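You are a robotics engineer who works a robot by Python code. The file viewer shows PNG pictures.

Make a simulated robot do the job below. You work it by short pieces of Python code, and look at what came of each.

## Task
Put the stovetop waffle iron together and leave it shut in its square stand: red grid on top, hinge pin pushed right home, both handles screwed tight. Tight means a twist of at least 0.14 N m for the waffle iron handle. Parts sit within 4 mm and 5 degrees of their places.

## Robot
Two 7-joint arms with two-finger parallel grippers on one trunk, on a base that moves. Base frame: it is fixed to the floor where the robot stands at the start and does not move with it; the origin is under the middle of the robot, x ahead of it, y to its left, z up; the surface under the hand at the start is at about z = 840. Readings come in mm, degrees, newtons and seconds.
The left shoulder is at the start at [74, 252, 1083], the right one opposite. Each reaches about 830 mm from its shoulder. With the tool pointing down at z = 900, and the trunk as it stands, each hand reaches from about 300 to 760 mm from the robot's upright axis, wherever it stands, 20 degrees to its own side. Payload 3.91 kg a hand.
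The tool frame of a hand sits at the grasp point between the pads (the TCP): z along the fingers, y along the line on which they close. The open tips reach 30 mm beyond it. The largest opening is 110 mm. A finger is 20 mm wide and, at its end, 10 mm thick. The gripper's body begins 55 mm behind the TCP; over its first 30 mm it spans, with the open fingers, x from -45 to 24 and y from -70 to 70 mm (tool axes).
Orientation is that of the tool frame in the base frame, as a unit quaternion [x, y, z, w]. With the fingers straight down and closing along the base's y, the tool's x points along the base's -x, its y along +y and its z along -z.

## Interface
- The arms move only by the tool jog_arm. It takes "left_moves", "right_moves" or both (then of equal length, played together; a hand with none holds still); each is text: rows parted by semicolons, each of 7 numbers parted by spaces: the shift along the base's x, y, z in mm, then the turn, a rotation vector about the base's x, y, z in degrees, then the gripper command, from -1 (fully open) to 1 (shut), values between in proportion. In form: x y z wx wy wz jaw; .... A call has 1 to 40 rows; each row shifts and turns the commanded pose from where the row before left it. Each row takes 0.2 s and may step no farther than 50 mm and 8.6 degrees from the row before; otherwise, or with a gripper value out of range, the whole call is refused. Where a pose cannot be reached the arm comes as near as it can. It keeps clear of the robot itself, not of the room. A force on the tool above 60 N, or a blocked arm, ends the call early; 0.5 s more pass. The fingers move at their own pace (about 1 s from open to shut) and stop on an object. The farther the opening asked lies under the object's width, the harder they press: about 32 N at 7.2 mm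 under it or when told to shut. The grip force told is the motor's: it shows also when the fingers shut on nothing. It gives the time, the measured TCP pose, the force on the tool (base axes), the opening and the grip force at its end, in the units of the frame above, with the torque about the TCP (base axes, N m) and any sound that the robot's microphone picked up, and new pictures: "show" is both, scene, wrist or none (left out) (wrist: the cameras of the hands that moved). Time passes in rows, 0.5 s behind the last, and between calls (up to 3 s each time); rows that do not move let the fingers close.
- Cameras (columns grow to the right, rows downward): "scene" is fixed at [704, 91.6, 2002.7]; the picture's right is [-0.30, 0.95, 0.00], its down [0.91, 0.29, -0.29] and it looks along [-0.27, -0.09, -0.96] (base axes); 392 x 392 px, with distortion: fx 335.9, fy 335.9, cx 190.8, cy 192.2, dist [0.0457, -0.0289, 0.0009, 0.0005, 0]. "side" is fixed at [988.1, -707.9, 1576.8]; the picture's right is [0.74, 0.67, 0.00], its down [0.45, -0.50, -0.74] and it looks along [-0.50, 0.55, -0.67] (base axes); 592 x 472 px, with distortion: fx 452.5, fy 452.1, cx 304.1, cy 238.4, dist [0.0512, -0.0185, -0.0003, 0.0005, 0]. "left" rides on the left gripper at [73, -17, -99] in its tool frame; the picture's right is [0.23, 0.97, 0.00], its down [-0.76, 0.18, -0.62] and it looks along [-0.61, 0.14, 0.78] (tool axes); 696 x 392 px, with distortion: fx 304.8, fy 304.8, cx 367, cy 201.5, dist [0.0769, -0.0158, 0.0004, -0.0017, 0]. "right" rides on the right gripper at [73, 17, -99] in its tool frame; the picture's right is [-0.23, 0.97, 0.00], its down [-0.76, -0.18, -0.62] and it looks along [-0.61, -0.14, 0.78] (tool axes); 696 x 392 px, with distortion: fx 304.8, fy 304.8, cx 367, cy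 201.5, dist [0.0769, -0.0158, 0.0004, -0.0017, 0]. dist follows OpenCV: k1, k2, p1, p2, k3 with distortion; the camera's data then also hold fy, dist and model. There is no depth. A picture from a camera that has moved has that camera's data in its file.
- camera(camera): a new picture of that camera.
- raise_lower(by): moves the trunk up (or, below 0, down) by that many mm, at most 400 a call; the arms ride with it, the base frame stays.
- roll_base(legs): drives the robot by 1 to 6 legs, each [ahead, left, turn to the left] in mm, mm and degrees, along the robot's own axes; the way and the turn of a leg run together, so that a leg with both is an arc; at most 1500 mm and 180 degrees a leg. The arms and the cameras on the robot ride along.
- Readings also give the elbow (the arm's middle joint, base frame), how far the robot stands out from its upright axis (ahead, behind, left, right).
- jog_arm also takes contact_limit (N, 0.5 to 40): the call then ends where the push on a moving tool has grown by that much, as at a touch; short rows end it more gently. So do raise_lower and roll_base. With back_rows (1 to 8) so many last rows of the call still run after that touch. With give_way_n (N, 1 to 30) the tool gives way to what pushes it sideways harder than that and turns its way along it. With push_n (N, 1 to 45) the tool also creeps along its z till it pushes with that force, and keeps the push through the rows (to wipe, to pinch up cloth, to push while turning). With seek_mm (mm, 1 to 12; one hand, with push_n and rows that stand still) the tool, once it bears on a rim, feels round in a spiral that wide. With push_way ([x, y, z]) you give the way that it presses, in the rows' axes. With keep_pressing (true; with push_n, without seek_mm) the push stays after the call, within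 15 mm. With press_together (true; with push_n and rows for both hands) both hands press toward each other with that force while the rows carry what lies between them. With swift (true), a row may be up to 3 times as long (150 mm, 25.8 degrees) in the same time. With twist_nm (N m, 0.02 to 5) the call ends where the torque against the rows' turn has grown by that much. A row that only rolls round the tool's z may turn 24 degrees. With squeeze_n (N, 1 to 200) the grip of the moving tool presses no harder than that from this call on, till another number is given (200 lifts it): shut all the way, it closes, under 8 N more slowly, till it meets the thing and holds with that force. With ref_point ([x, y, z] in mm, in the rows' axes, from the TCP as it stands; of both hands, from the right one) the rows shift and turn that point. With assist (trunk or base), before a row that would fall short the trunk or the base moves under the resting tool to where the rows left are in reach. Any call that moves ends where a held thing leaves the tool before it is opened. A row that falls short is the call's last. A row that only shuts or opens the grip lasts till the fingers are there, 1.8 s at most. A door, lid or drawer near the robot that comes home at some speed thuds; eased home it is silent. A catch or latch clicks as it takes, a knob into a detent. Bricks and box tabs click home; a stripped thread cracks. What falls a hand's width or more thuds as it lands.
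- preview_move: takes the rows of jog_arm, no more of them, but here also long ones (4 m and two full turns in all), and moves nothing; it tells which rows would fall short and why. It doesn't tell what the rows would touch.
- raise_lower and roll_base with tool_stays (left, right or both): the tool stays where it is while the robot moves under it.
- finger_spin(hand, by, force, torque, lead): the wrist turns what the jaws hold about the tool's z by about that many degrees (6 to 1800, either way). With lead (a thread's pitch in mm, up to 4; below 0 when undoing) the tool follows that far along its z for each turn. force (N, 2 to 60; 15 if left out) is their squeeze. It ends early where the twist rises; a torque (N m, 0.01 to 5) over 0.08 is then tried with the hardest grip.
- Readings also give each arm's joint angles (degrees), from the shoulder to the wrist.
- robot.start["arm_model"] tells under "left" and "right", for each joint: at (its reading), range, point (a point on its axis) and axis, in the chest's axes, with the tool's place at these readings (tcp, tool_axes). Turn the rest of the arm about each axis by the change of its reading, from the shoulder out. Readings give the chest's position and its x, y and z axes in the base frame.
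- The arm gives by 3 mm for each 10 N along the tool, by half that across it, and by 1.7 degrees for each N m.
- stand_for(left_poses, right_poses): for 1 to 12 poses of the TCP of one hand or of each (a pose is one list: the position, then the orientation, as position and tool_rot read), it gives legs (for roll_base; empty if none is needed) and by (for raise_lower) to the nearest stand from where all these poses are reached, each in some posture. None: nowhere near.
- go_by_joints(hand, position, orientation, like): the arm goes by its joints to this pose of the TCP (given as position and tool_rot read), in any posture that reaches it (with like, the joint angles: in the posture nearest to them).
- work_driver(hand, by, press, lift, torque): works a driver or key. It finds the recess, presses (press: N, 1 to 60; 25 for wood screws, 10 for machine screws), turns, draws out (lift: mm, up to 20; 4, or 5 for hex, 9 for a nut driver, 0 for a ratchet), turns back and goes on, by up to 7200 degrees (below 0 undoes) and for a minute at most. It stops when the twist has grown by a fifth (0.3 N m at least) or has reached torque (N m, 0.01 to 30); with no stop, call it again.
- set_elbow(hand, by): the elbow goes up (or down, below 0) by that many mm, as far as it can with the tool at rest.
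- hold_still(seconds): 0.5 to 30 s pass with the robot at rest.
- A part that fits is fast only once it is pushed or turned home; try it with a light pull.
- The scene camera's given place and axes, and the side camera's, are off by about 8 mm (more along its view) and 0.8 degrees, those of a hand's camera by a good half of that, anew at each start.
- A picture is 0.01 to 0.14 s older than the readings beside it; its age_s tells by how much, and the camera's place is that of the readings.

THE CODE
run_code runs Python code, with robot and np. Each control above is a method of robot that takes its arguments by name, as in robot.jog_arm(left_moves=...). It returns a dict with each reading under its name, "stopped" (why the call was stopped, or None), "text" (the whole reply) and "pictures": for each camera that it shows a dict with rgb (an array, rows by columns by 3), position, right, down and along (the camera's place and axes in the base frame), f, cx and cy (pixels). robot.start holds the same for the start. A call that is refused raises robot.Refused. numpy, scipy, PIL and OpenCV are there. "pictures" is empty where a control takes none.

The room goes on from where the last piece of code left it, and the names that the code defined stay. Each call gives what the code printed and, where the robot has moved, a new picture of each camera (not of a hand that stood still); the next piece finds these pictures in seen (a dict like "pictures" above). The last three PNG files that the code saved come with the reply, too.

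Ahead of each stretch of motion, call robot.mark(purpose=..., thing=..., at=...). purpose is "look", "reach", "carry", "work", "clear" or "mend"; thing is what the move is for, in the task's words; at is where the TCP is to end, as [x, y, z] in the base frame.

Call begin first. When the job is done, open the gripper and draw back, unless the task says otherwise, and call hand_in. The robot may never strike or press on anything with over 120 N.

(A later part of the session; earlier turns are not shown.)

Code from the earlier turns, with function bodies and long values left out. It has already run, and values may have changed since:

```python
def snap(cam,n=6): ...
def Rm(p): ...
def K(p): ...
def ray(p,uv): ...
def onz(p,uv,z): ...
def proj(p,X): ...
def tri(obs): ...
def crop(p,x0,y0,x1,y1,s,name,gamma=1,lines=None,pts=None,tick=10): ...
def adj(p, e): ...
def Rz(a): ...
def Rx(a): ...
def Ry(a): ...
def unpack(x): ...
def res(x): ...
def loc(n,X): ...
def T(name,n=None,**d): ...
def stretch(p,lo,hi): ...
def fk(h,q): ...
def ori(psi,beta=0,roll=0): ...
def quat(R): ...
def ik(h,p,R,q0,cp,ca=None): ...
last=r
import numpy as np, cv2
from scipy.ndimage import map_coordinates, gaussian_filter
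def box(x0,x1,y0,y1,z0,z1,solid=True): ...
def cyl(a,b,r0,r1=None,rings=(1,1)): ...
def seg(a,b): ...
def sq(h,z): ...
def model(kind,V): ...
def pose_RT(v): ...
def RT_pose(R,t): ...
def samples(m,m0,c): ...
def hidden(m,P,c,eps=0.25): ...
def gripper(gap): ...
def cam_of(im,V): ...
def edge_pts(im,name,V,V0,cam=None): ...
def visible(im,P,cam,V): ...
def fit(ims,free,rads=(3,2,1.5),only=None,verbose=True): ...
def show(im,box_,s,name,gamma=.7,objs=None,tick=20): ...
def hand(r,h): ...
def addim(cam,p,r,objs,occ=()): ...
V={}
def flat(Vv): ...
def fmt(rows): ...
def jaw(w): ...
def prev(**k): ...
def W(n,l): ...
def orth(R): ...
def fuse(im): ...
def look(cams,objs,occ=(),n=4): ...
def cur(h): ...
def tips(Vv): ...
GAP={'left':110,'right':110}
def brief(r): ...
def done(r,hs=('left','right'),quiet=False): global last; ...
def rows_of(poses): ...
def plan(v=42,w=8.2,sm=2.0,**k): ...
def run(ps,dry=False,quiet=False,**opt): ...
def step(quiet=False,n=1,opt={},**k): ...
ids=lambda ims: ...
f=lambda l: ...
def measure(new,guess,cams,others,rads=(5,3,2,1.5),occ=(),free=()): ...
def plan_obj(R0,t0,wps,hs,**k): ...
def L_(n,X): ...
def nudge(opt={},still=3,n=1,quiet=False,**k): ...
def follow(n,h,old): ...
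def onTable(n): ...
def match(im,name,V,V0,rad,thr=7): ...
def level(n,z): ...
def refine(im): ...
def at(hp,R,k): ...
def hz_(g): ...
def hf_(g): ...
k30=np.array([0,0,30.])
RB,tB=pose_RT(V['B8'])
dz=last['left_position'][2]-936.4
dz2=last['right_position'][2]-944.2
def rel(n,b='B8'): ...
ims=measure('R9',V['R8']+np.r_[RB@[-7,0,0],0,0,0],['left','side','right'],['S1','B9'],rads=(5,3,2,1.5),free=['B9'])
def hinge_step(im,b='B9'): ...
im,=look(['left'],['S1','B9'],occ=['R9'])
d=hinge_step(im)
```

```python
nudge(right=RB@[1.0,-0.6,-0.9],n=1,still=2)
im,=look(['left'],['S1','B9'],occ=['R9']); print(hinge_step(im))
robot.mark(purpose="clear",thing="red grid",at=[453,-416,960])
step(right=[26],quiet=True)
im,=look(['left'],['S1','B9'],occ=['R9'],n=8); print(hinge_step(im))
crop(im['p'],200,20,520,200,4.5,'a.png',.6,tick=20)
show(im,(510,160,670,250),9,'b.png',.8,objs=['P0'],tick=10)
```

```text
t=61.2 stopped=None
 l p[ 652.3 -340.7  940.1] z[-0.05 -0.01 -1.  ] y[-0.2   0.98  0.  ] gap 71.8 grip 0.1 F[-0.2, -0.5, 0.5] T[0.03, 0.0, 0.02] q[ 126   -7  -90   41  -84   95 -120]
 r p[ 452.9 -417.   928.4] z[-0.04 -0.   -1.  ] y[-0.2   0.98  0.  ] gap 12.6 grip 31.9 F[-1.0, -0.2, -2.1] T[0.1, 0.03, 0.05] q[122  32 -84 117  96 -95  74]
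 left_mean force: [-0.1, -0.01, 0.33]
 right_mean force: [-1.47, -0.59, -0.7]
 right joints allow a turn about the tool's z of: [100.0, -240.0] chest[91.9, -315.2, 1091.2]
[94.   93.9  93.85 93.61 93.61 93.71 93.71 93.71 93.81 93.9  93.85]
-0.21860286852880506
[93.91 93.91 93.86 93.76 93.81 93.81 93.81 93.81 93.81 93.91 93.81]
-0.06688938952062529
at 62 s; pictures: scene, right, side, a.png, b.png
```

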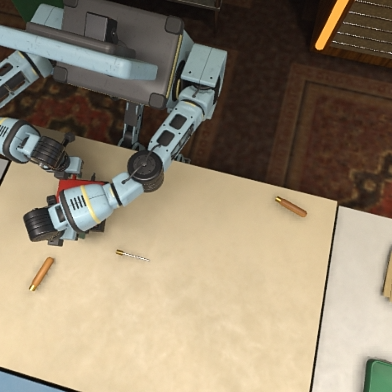

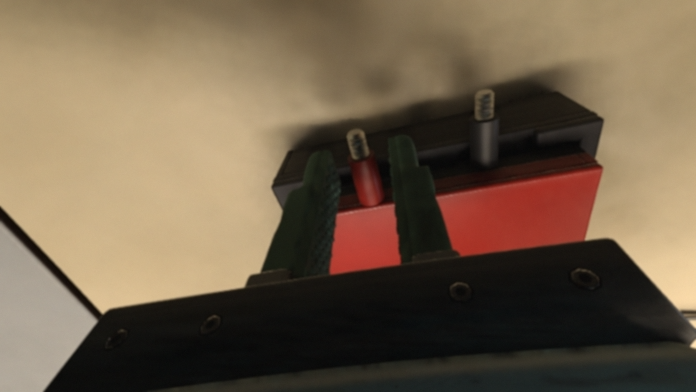

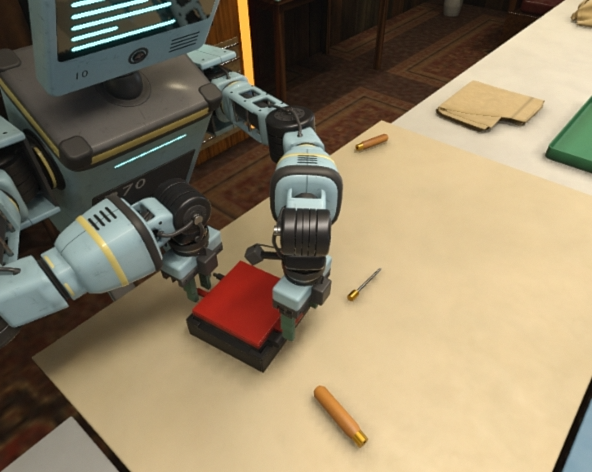

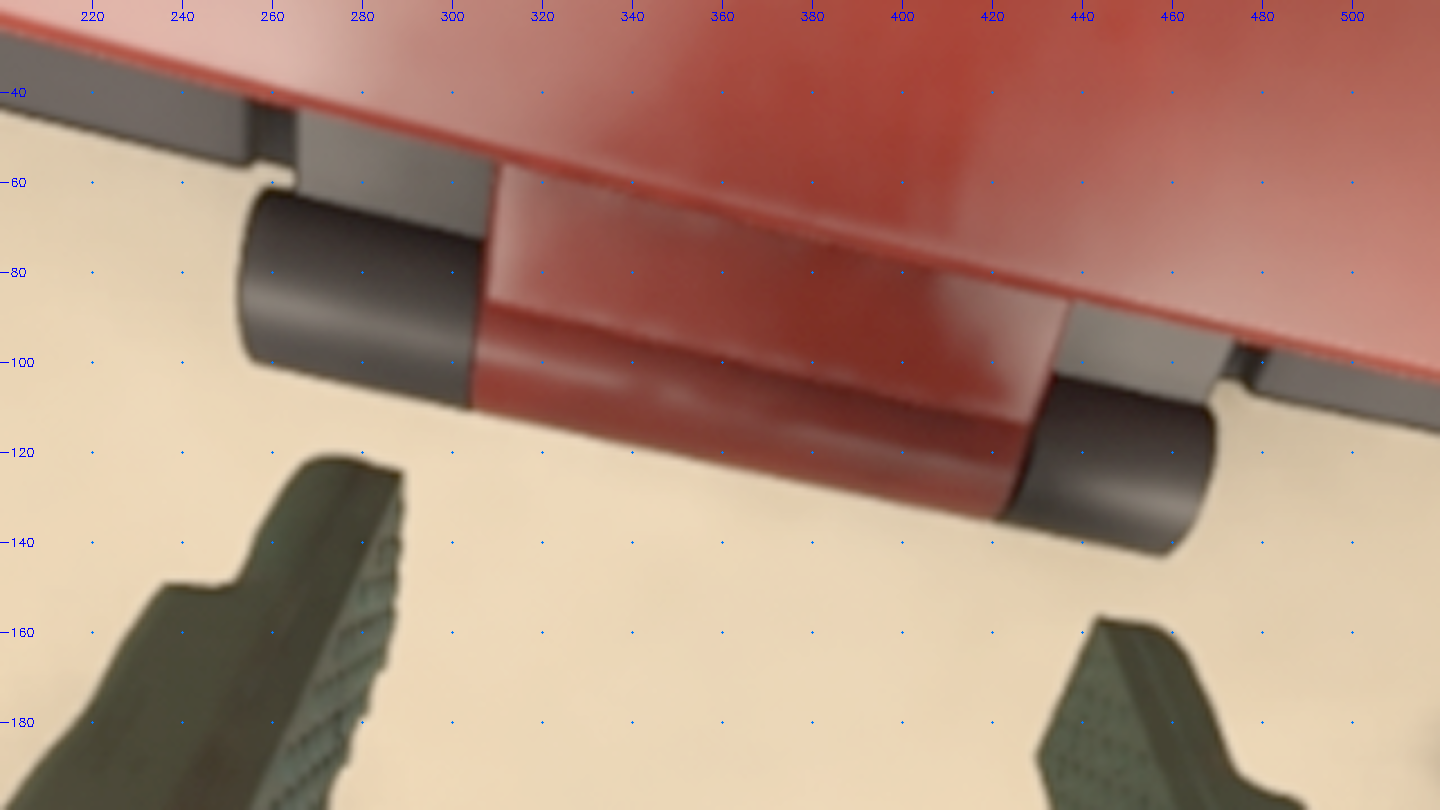

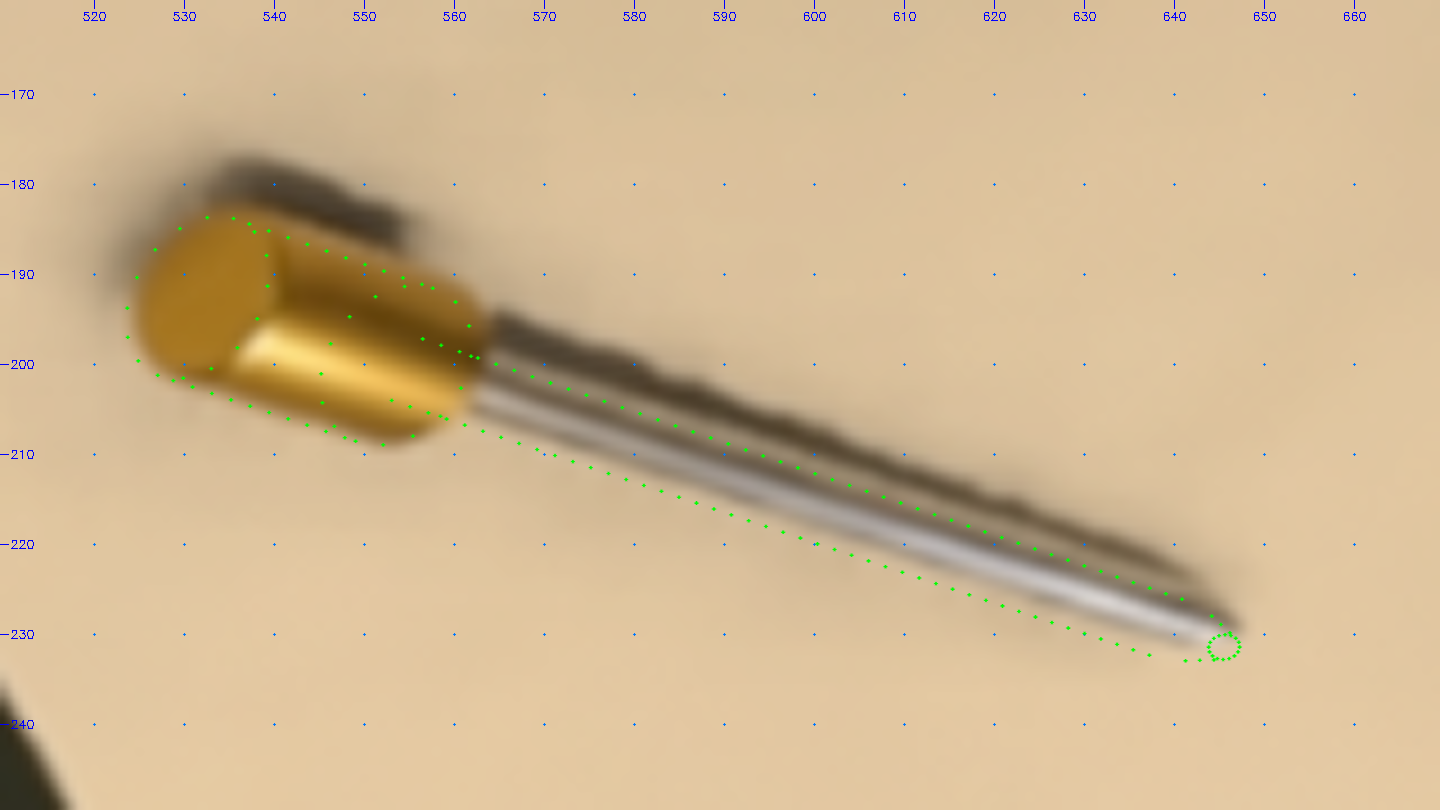

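```python
RB,tB=pose_RT(V['B9']); V['R9']=RT_pose(RB@Rx(180),W('B9',[0,0,26]))
cam=cam_of(im,V); a=onz(cam,(532.3,192.2),839.3+8.3); b=onz(cam,(646,229.5),839.3+3.2); print(a,b,np.linalg.norm(a-b))
u=(b-a)/np.linalg.norm(b-a); V['pr']=np.array([7.5]); V['P0']=np.r_[a+u*21,0,2.5,np.degrees(np.arctan2(u[1],u[0]))]; print(V['P0'])
pp=V['P0'][5]; BT=25; Rg=ori(pp,BT); kc=np.array([10,0,30.5])   # low corner of the fingertip
c=W('P0',[-16,0,0]); c[2]=839.3+1.8; gp=c-Rg@kc
pl=cur('left')[0]; pr_=cur('right')[0]; yb=V['B9'][5]
robot.mark(purpose="reach",thing="hinge pin",at=list(gp.round()))
ps=plan(left=[(pl+[0,12,20],ori(20,0),60),(gp+[0,-50,75],ori(65,15),45),(gp+[0,-10,45],Rg,34),(gp+[0,-5,25],None)],right=[(pr_+[0,0,35],None),(W('B9',[10,-70,90]),ori(yb),0),(W('B9',[97,-72,80]),None),(W('B9',[97,-72,38]),None)])
run(ps,dry=True); run(ps)
ims=look(['left','right'],['S1','B9','R9']); fit(ims[1:],ids(ims[1:]),rads=(3,2,1.5)); refine(ims[1])
show(ims[0],(230,50,520,290),4,'a.png',.8,objs=['P0'],tick=10); show(ims[1],(300,0,696,250),3.5,'b.png',.6)
```

```text
[ 654.78 -197.67  847.6 ] [648.53 -81.5  842.5 ] 116.44638246416334
[ 653.65 -176.72  846.68    0.      2.5    93.08]
14 rows: every row is in reach
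t=65.0 stopped=None
 l p[ 654.3 -201.5  898.7] z[-0.02  0.41 -0.91] y[-1.   -0.06  0.  ] gap 34.0 grip 0.0 F[0.4, -0.2, 0.2] T[0.02, -0.01, 0.01] q[ 128    4 -106   56  -90  101  -37]
 r p[ 650.3 -417.3  915.9] z[-0. -0. -1.] y[-0.2   0.98 -0.  ] gap 0.0 grip 24.6 F[-0.2, -0.3, -0.1] T[0.02, -0.03, 0.02] q[121  18 -86  69  88 -94  40]
 left joints allow a turn about the tool's z of: [130.0, -210.0]
 right joints allow a turn about the tool's z of: [130.0, -210.0] chest[91.4, -315.2, 1092.8]
i62ri/S1:21,0.37 i62ri/B9:45,0.11 i62ri/R9:54,0.10
at 65 s; pictures: scene, right, left, side, a.png, b.png
```

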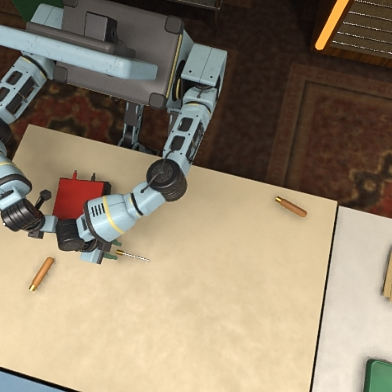

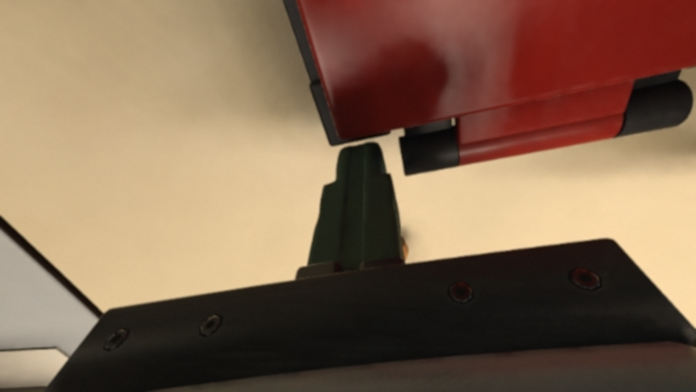

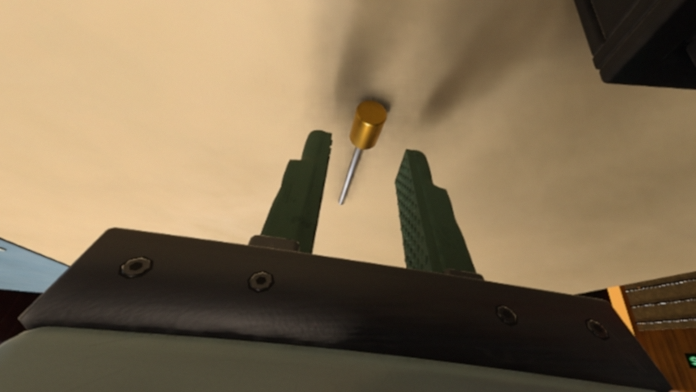

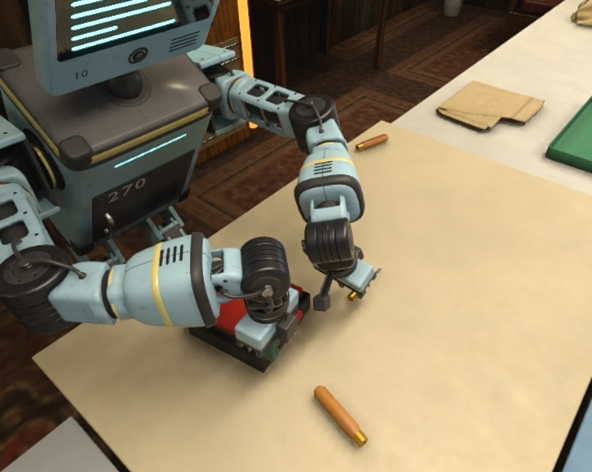

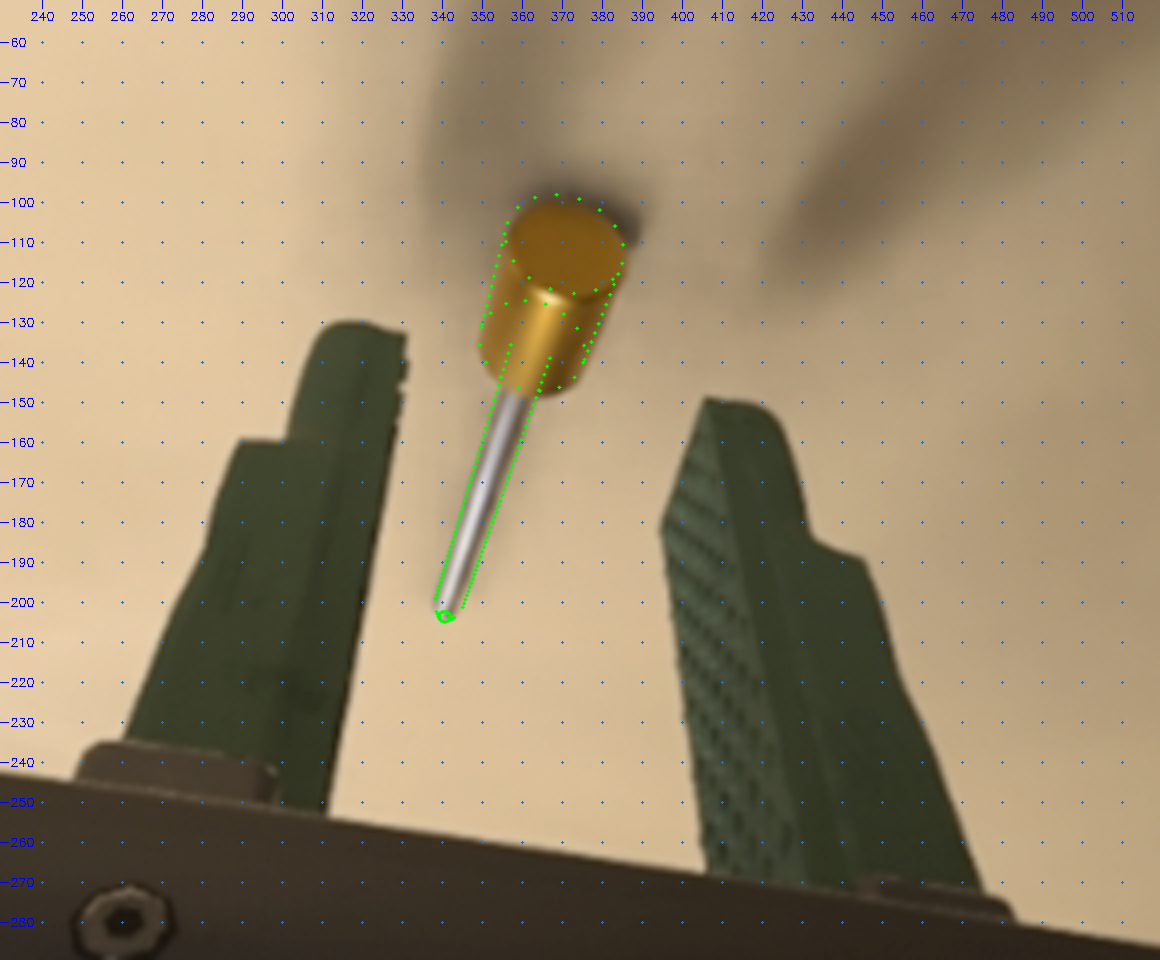

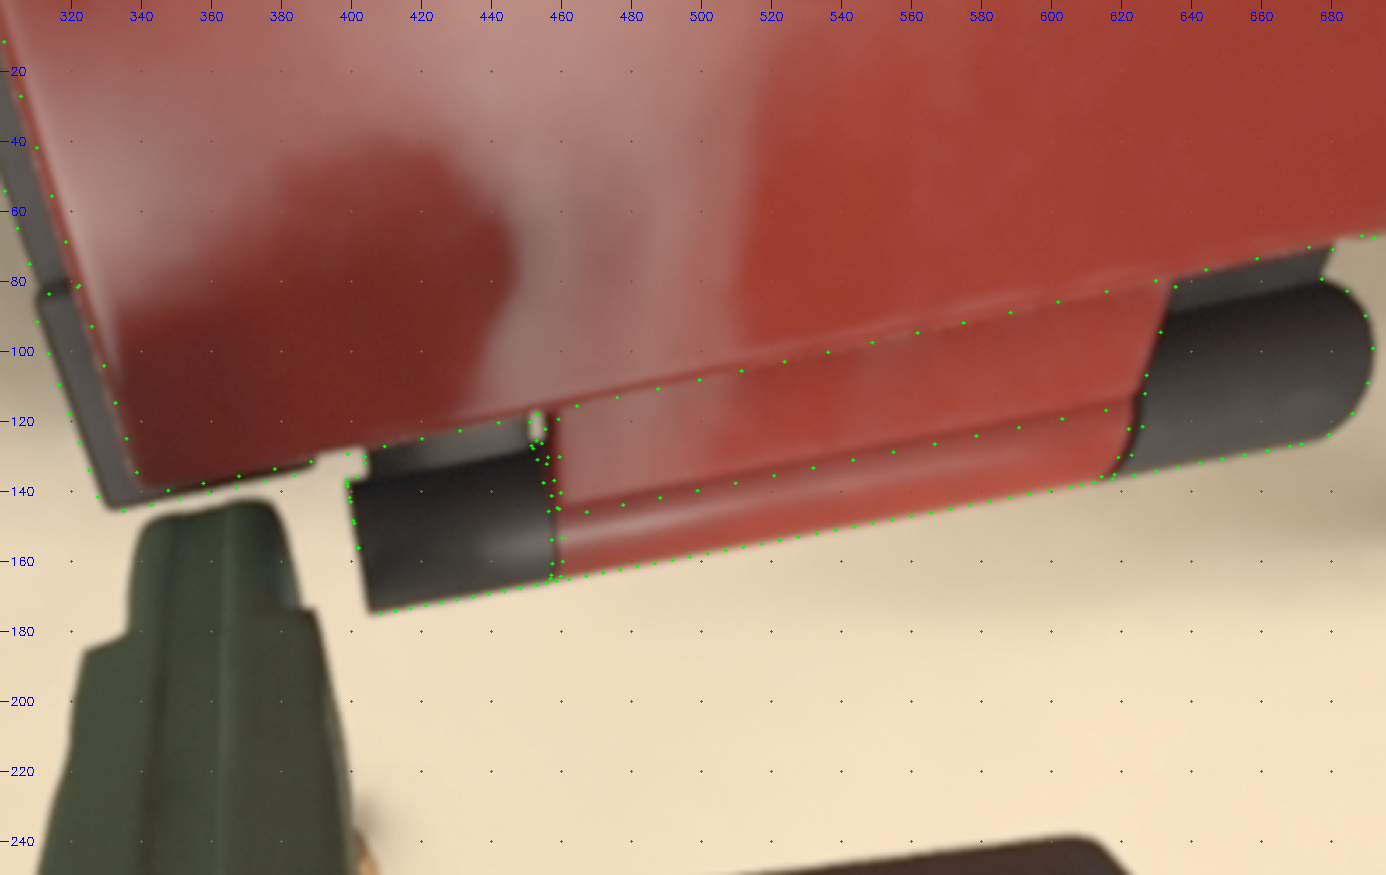

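```python
V['ps']=np.array([2.5]); V['ph']=np.array([20.])
Rr=ori(yb,0,16); print(Rr[:,2])
gp2=gp+[0.3,0.8,0]
run(plan(left=[(gp2,Rg,28)],right=[at(W('B9',[97,-64.3,8.5]),Rr,k30)],v=15,sm=1),contact_limit=5)
if not last['stopped']: step(left=[0])
ims=look(['left','right'],['S1','B9','R9'],n=6); fit(ims[1:],ids(ims[1:]),rads=(3,2,1.5)); refine(ims[1]); print(V[ims[1]['id']])
show(ims[0],(280,90,450,250),6,'a.png',.8,objs=['P0'],tick=10); show(ims[1],(300,0,696,250),3.5,'b.png',.6)
```

```text
[-0.06  0.27 -0.96]
t=66.5 stopped=None
 l p[ 656.  -194.9  873.2] z[-0.03  0.43 -0.9 ] y[-1.   -0.05  0.01] gap 27.9 grip 0.1 F[0.3, 0.8, -0.1] T[0.0, 0.0, 0.03] q[ 126    4 -107   56  -92   99  -38]
 r p[ 650.7 -420.   917.1] z[-0.06  0.27 -0.96] y[-0.2   0.94  0.28] gap 0.0 grip 24.7 F[0.5, -0.7, -0.3] T[0.0, 0.01, -0.02] q[118  23 -80  70  97 -88  35]
 left joints allow a turn about the tool's z of: [130.0, -210.0]
 right joints allow a turn about the tool's z of: [140.0, -200.0] chest[92.9, -314.8, 1090.9]
t=67.0 stopped=None
 l p[ 655.8 -196.   873.8] z[-0.03  0.43 -0.9 ] y[-1.   -0.05  0.01] gap 15.0 grip 32.5 F[0.4, 0.0, 1.1] T[0.01, 0.01, -0.04] q[ 126    4 -107   56  -92   99  -38]
 r p[ 650.5 -420.1  917. ] z[-0.06  0.27 -0.96] y[-0.2   0.94  0.28] gap 0.0 grip 25.2 F[-0.1, 0.2, 0.5] T[0.0, 0.03, -0.03] q[118  23 -80  70  97 -88  35]
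 left_mean force: [0.02, -0.42, 0.29]
 right_mean force: [0.03, 0.08, 0.03]
 left joints allow a turn about the tool's z of: [130.0, -210.0] chest[92.7, -314.8, 1090.9]
i64ri/S1:36,0.17 i64ri/B9:37,0.11 i64ri/R9:53,0.07

[ 0.02 -0.09 -0.22 -0.03 -0.03  0.06]
at 67 s; pictures: scene, right, left, side, a.png, b.png
```

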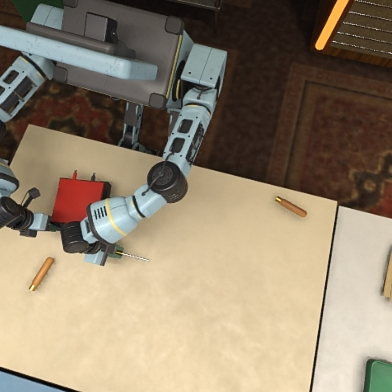

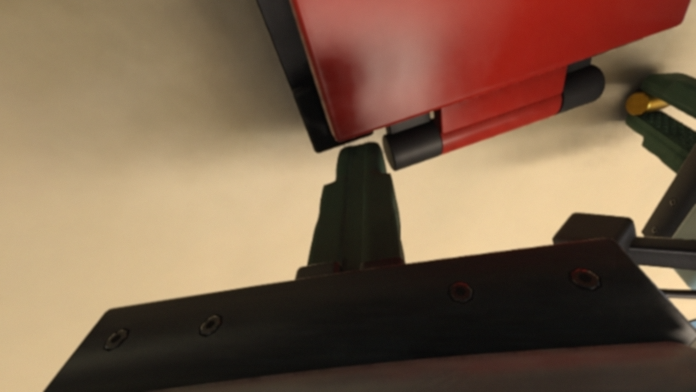

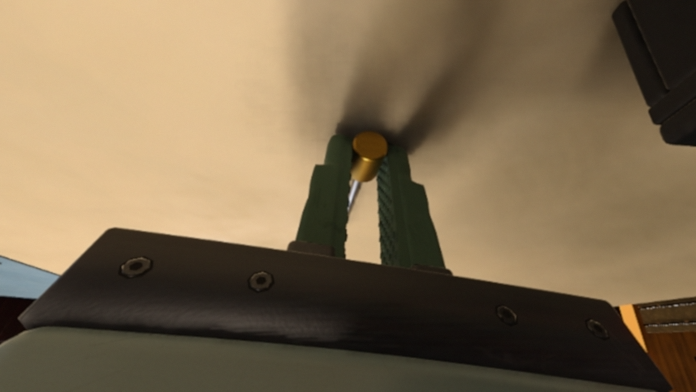

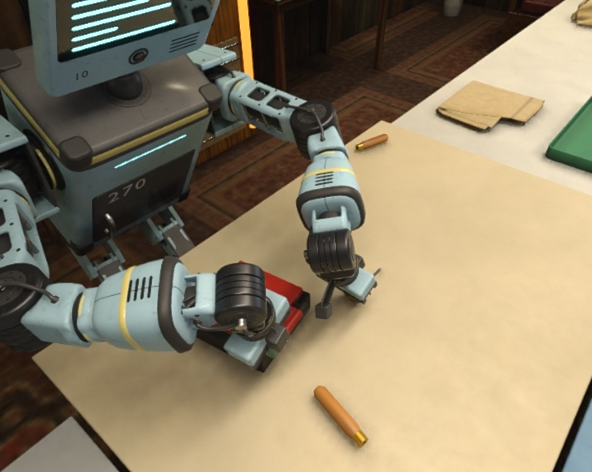

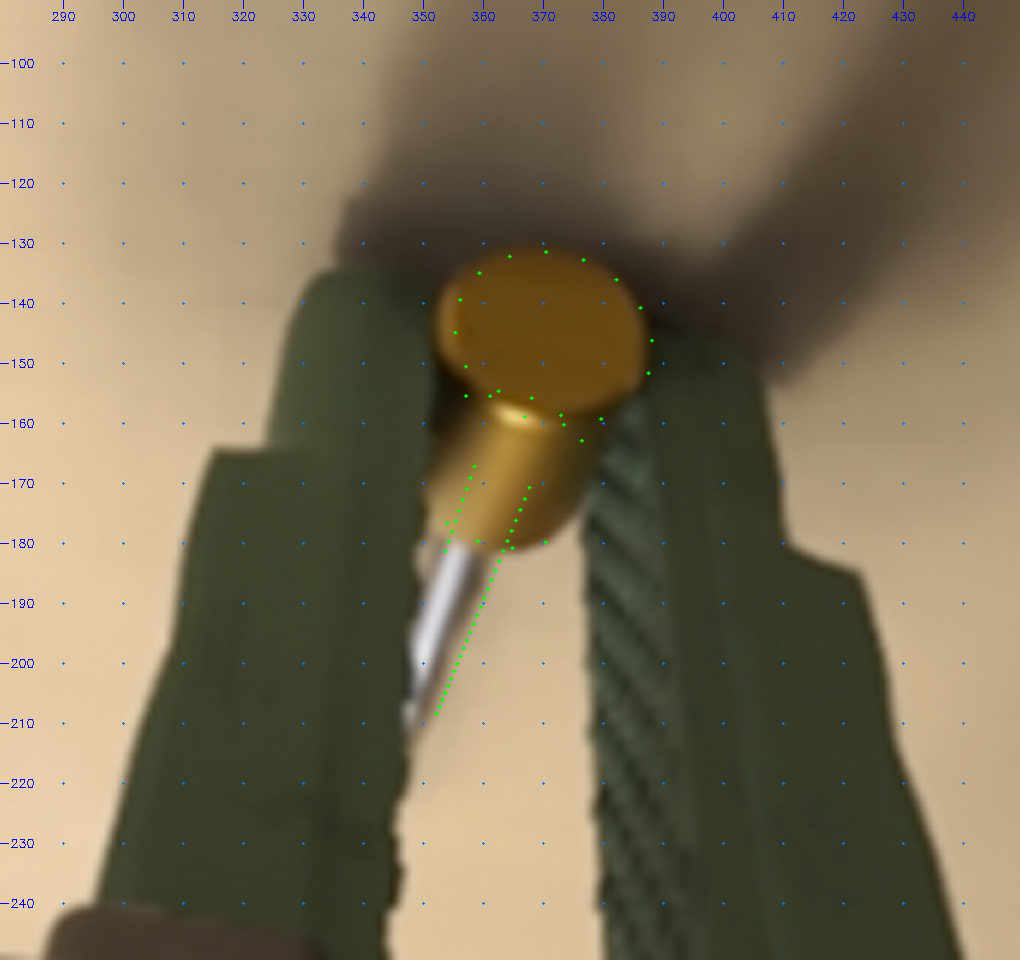

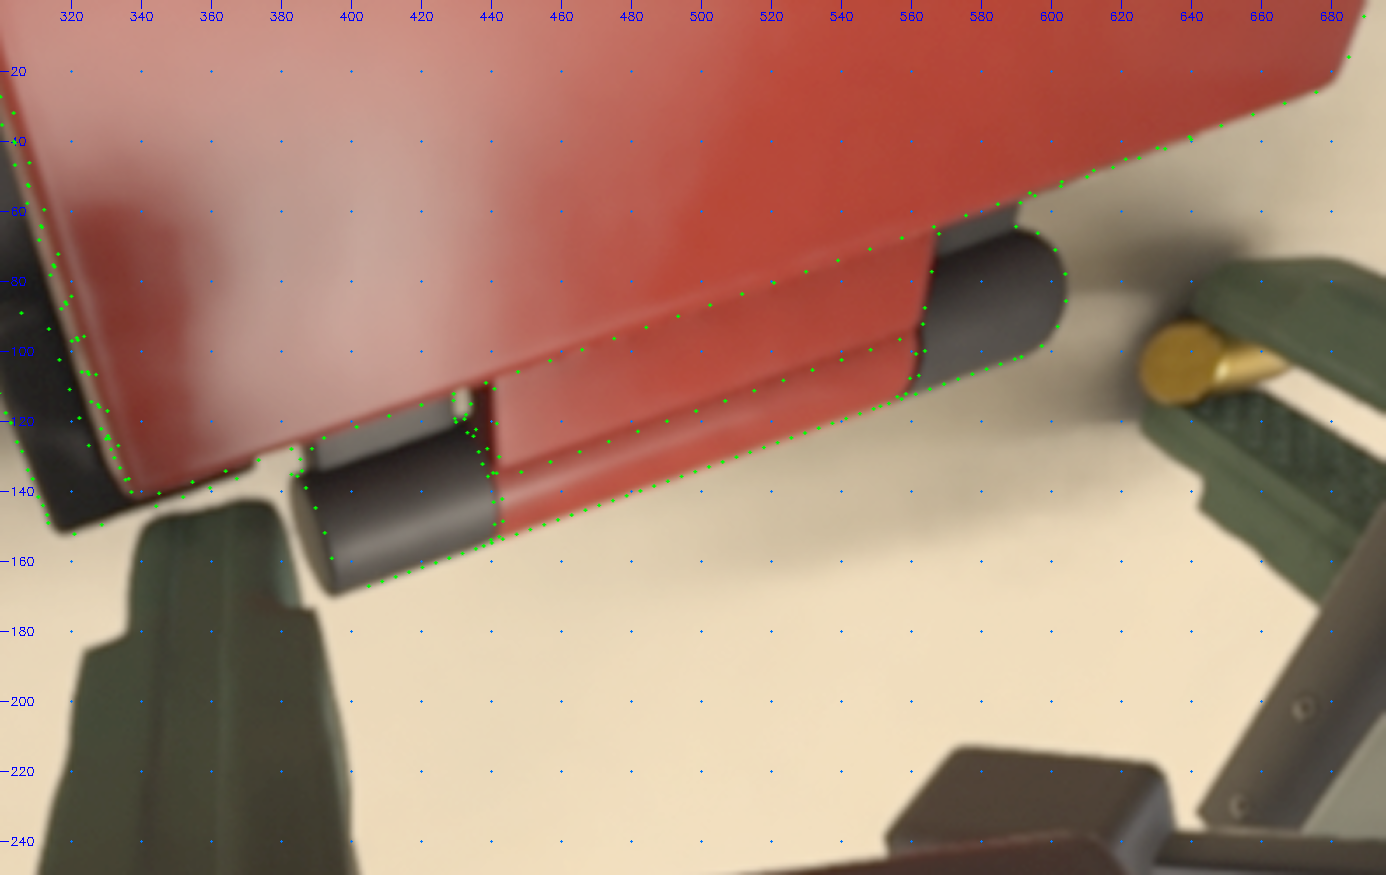

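```python
pl,Rl,_=cur('left'); Rp,tp=pose_RT(V['P0']); po=Rl.T@(tp-pl); pu=Rl.T@Rp[:,0]; print(po,pu)
po[1]=0; pu[1]=0; pu/=np.linalg.norm(pu); BP=np.degrees(np.arctan2(pu[2],-pu[0])); print(BP)
ptip=po+pu*97.3; Ri=ori(yb+270,BP)
pre=at(W('B9',[94,50+10,13]),Ri,ptip)
robot.mark(purpose="carry",thing="hinge pin",at=list(pre[0].round()))
ps=plan(left=[(pl+[0,12,32],ori(pp+8,22)),([640,-160,925],ori(150,15)),([620,-150,935],ori(210,15)),(pre[0]+[-3,32,10],ori(262,24)),(pre[0]+RB@[0,14,2],Ri),pre],v=25,w=8.3)
run(ps,dry=True); run(ps)
pl,Rl,_=cur('left'); Rpt=np.c_[pu,[0,1,0],np.cross(pu,[0,1,0])]
def pinpose():
    pl,Rl,_=cur('left'); return RT_pose(Rl@Rpt,pl+Rl@po)
ims=look(['left','right','side'],['S1','B9','R9'],n=6); fit(ims,ids(ims),rads=(3,2,1.5)); refine(ims[0]); refine(ims[1]); print([V[i] for i in ids(ims)])
V['P1']=pinpose(); print(L_('B9',W('P1',[0,0,0])),L_('B9',W('P1',[97.3,0,0])))
show(ims[0],(280,110,450,270),6,'a.png',.6,objs=['P1','B9'],tick=10); show(ims[1],(560,30,696,130),10,'b.png',.8,objs=['P1','B9'],tick=10); show(ims[2],(270,240,360,330),10,'c.png',.8,objs=['P1','B9'],tick=10)
```

```text
[-6.01  0.7  32.08] [-0.89  0.    0.46]
27.67045419457003
26 rows: every row is in reach
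t=72.7 stopped=None
 l p[ 596.5 -173.5  918.7] z[ 0.1  -0.46 -0.88] y[ 0.98  0.21 -0.  ] gap 15.0 grip 32.1 F[0.6, -0.3, -0.4] T[0.02, 0.0, 0.01] q[ 130   42 -101   97  -71   59  151]
 r p[ 650.5 -419.8  917. ] z[-0.06  0.27 -0.96] y[-0.2   0.94  0.28] gap 0.0 grip 24.5 F[-0.2, -0.5, -0.1] T[0.0, 0.01, 0.04] q[118  23 -80  70  97 -88  35]
 left joints allow a turn about the tool's z of: [320.0, -20.0] chest[92.9, -314.6, 1090.5]
i65le/S1:71,0.22 i65le/B9:43,0.10 i65le/R9:34,0.54 i66ri/S1:36,0.18 i66ri/B9:37,0.13 i66ri/R9:63,0.10 i67si/S1:59,0.08 i67si/B9:5,0.53 i67si/R9:8,0.17

[array([-0.07,  0.2 ,  0.5 ,  0.04, -0.07, -0.1 ]), array([-0.07, -0.09, -0.21, -0.04, -0.02,  0.09])]
[ 94.27 157.11  14.26] [94.42 59.82 15.02]
at 73 s; pictures: scene, left, side, a.png, b.png, c.png
```

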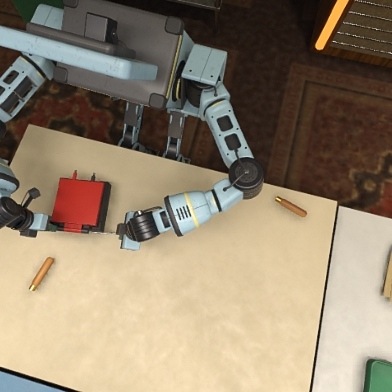

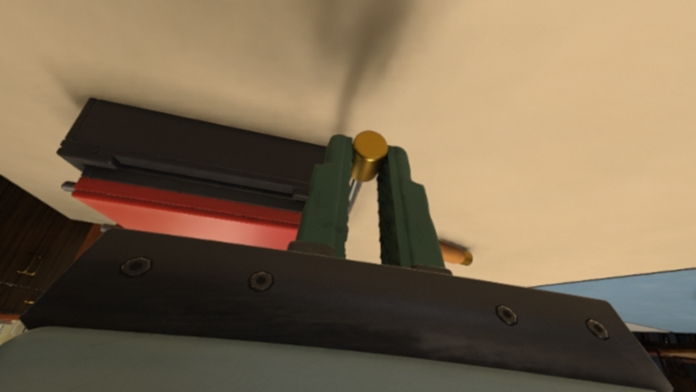

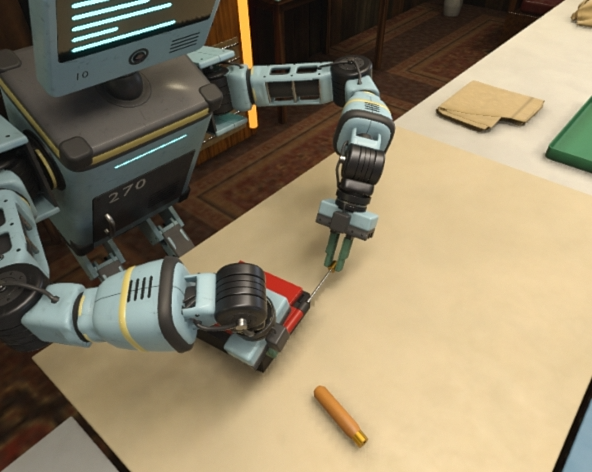

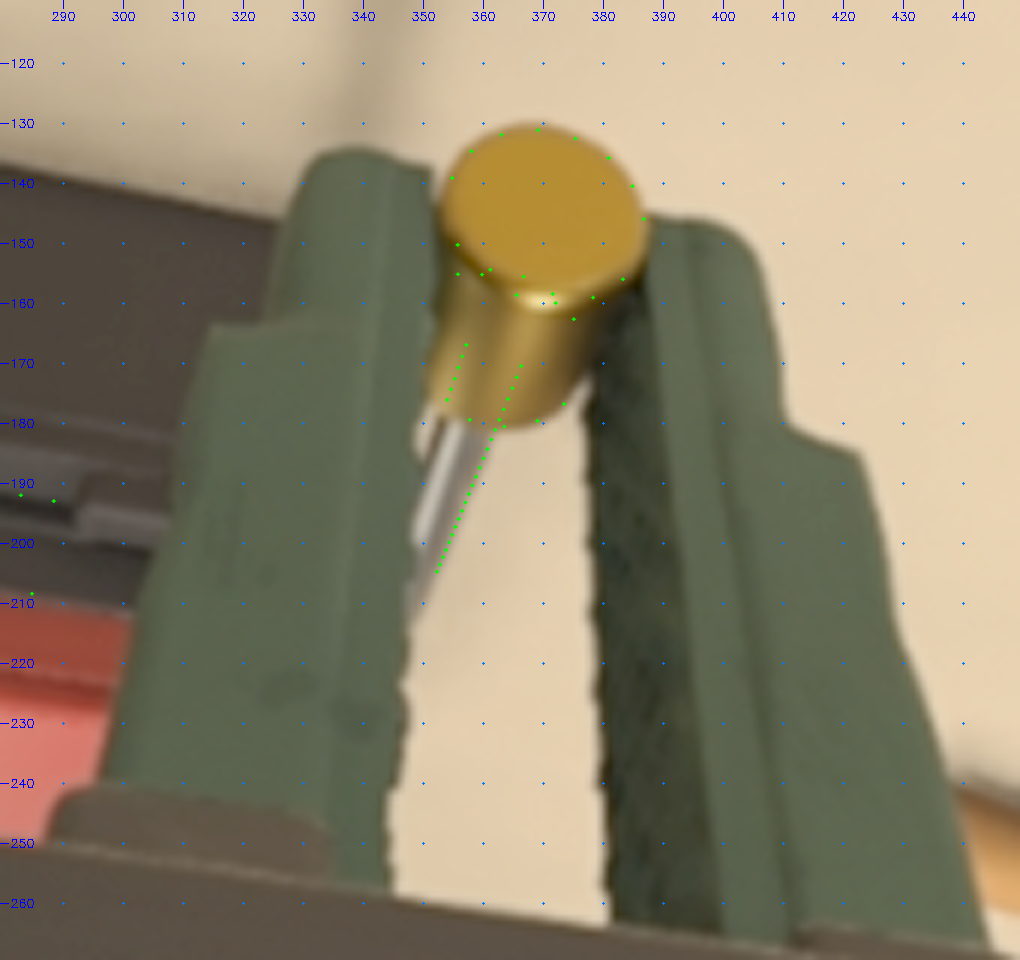

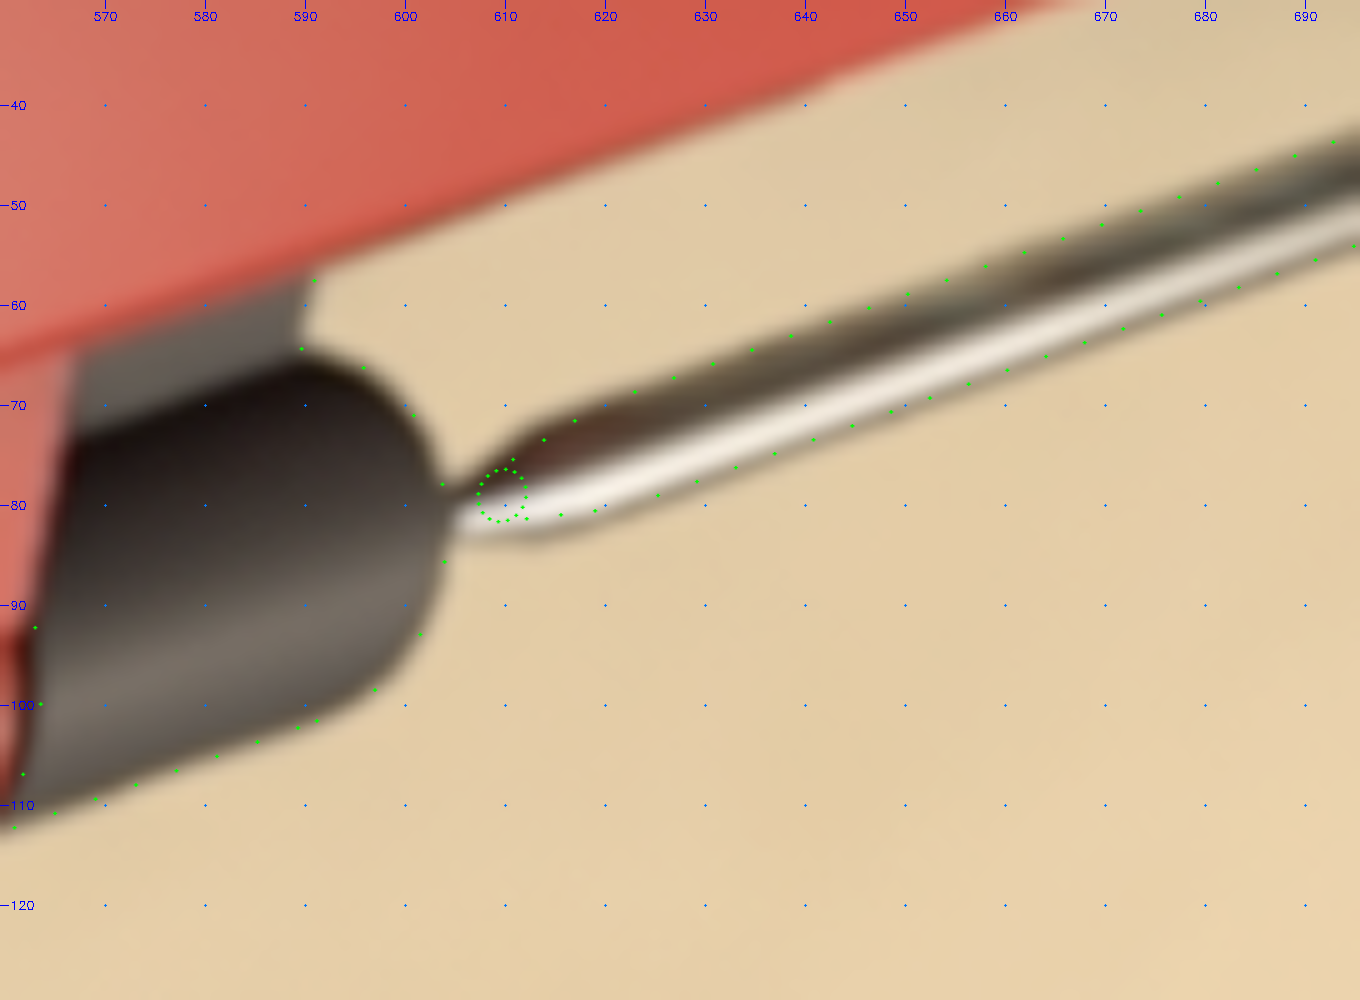

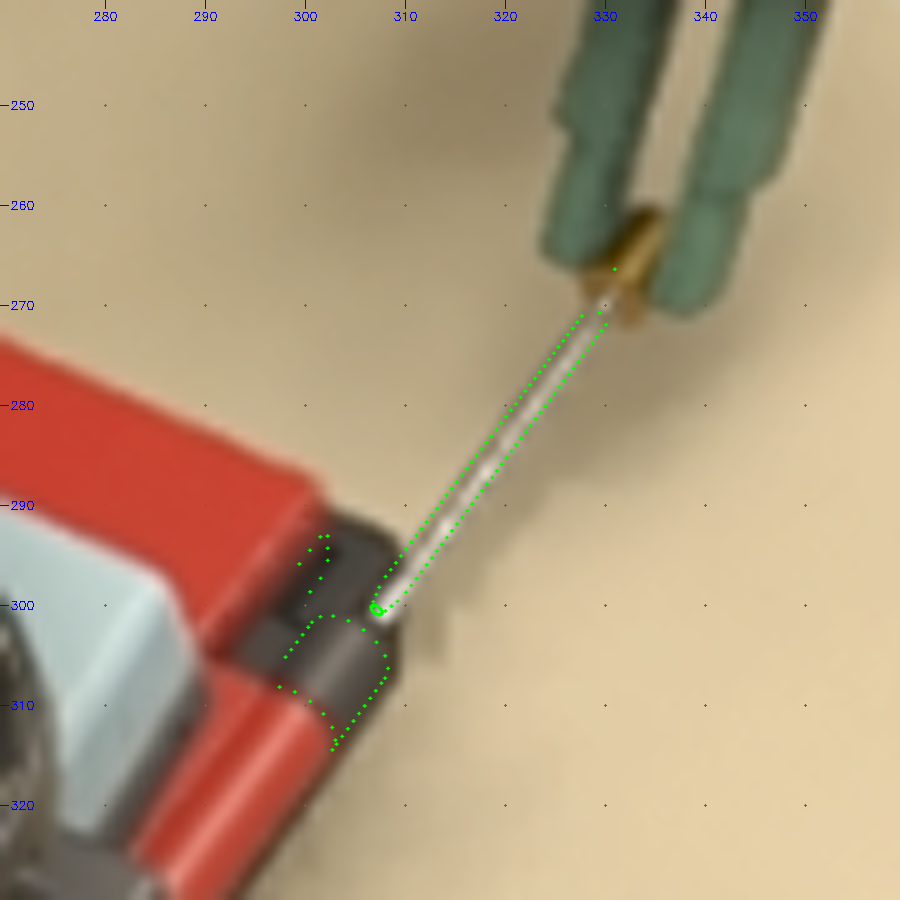

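```python
robot.mark(purpose="work",thing="hinge pin",at=list((cur('left')[0]+RB@[0,-78,-1]).round()))
def rowsB(h,L,opt={},still=0,quiet=False,R=None):
    R=RB if R is None else R; rows=[]
    for x in L:
        x=np.r_[x,np.zeros(6-len(x))]; rows.append(np.r_[R@x[:3],R@x[3:],jaw(GAP[h])])
    rows+=[np.r_[np.zeros(6),jaw(GAP[h])]]*still
    return done(robot.jog_arm(**{h+'_moves':fmt(rows)},**opt),[h],quiet)
rowsB('left',[[-.4,-2,-1],[-.1,-3,-.4]]+[[0,-4,0]]*8,dict(contact_limit=6),still=3)
def pincheck():
    global ims
    ims=look(['left','right','side'],['S1','B9','R9'],n=4); fit(ims[:1],ids(ims[:1]),rads=(3,2,1.5),verbose=False); refine(ims[0])
    V['P1']=pinpose(); print(L_('B9',W('P1',[0,0,0])),L_('B9',W('P1',[97.3,0,0])))
    show(ims[0],(200,110,450,270),5,'a.png',.6,objs=['P1','B9'],tick=10); show(ims[1],(330,10,696,190),4,'b.png',.8,objs=['P1','B9','R9'],tick=20)
pincheck()
```

```text
t=75.4 stopped=None
 l p[ 602.9 -209.2  918.4] z[ 0.09 -0.46 -0.88] y[ 0.98  0.2  -0.  ] gap 15.0 grip 32.1 F[0.2, -0.2, 1.8] T[-0.21, -0.06, 0.01] q[ 129   37 -101   94  -72   58  154]
 r p[ 650.3 -419.9  917.1] z[-0.06  0.27 -0.96] y[-0.2   0.94  0.28] gap 0.0 grip 25.0 F[-0.3, 0.6, -0.6] T[0.01, -0.01, -0.04] q[118  23 -80  70  97 -88  35]
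 left_mean force: [-0.39, 0.46, 2.11]
 right_mean force: [-0.34, -0.1, -0.19]
 left joints allow a turn about the tool's z of: [330.0, -20.0] chest[92.7, -314.7, 1090.5]
[ 93.73 121.22  12.76] [93.8  23.92 13.13]
at 75 s; pictures: scene, left, side, a.png, b.png
```

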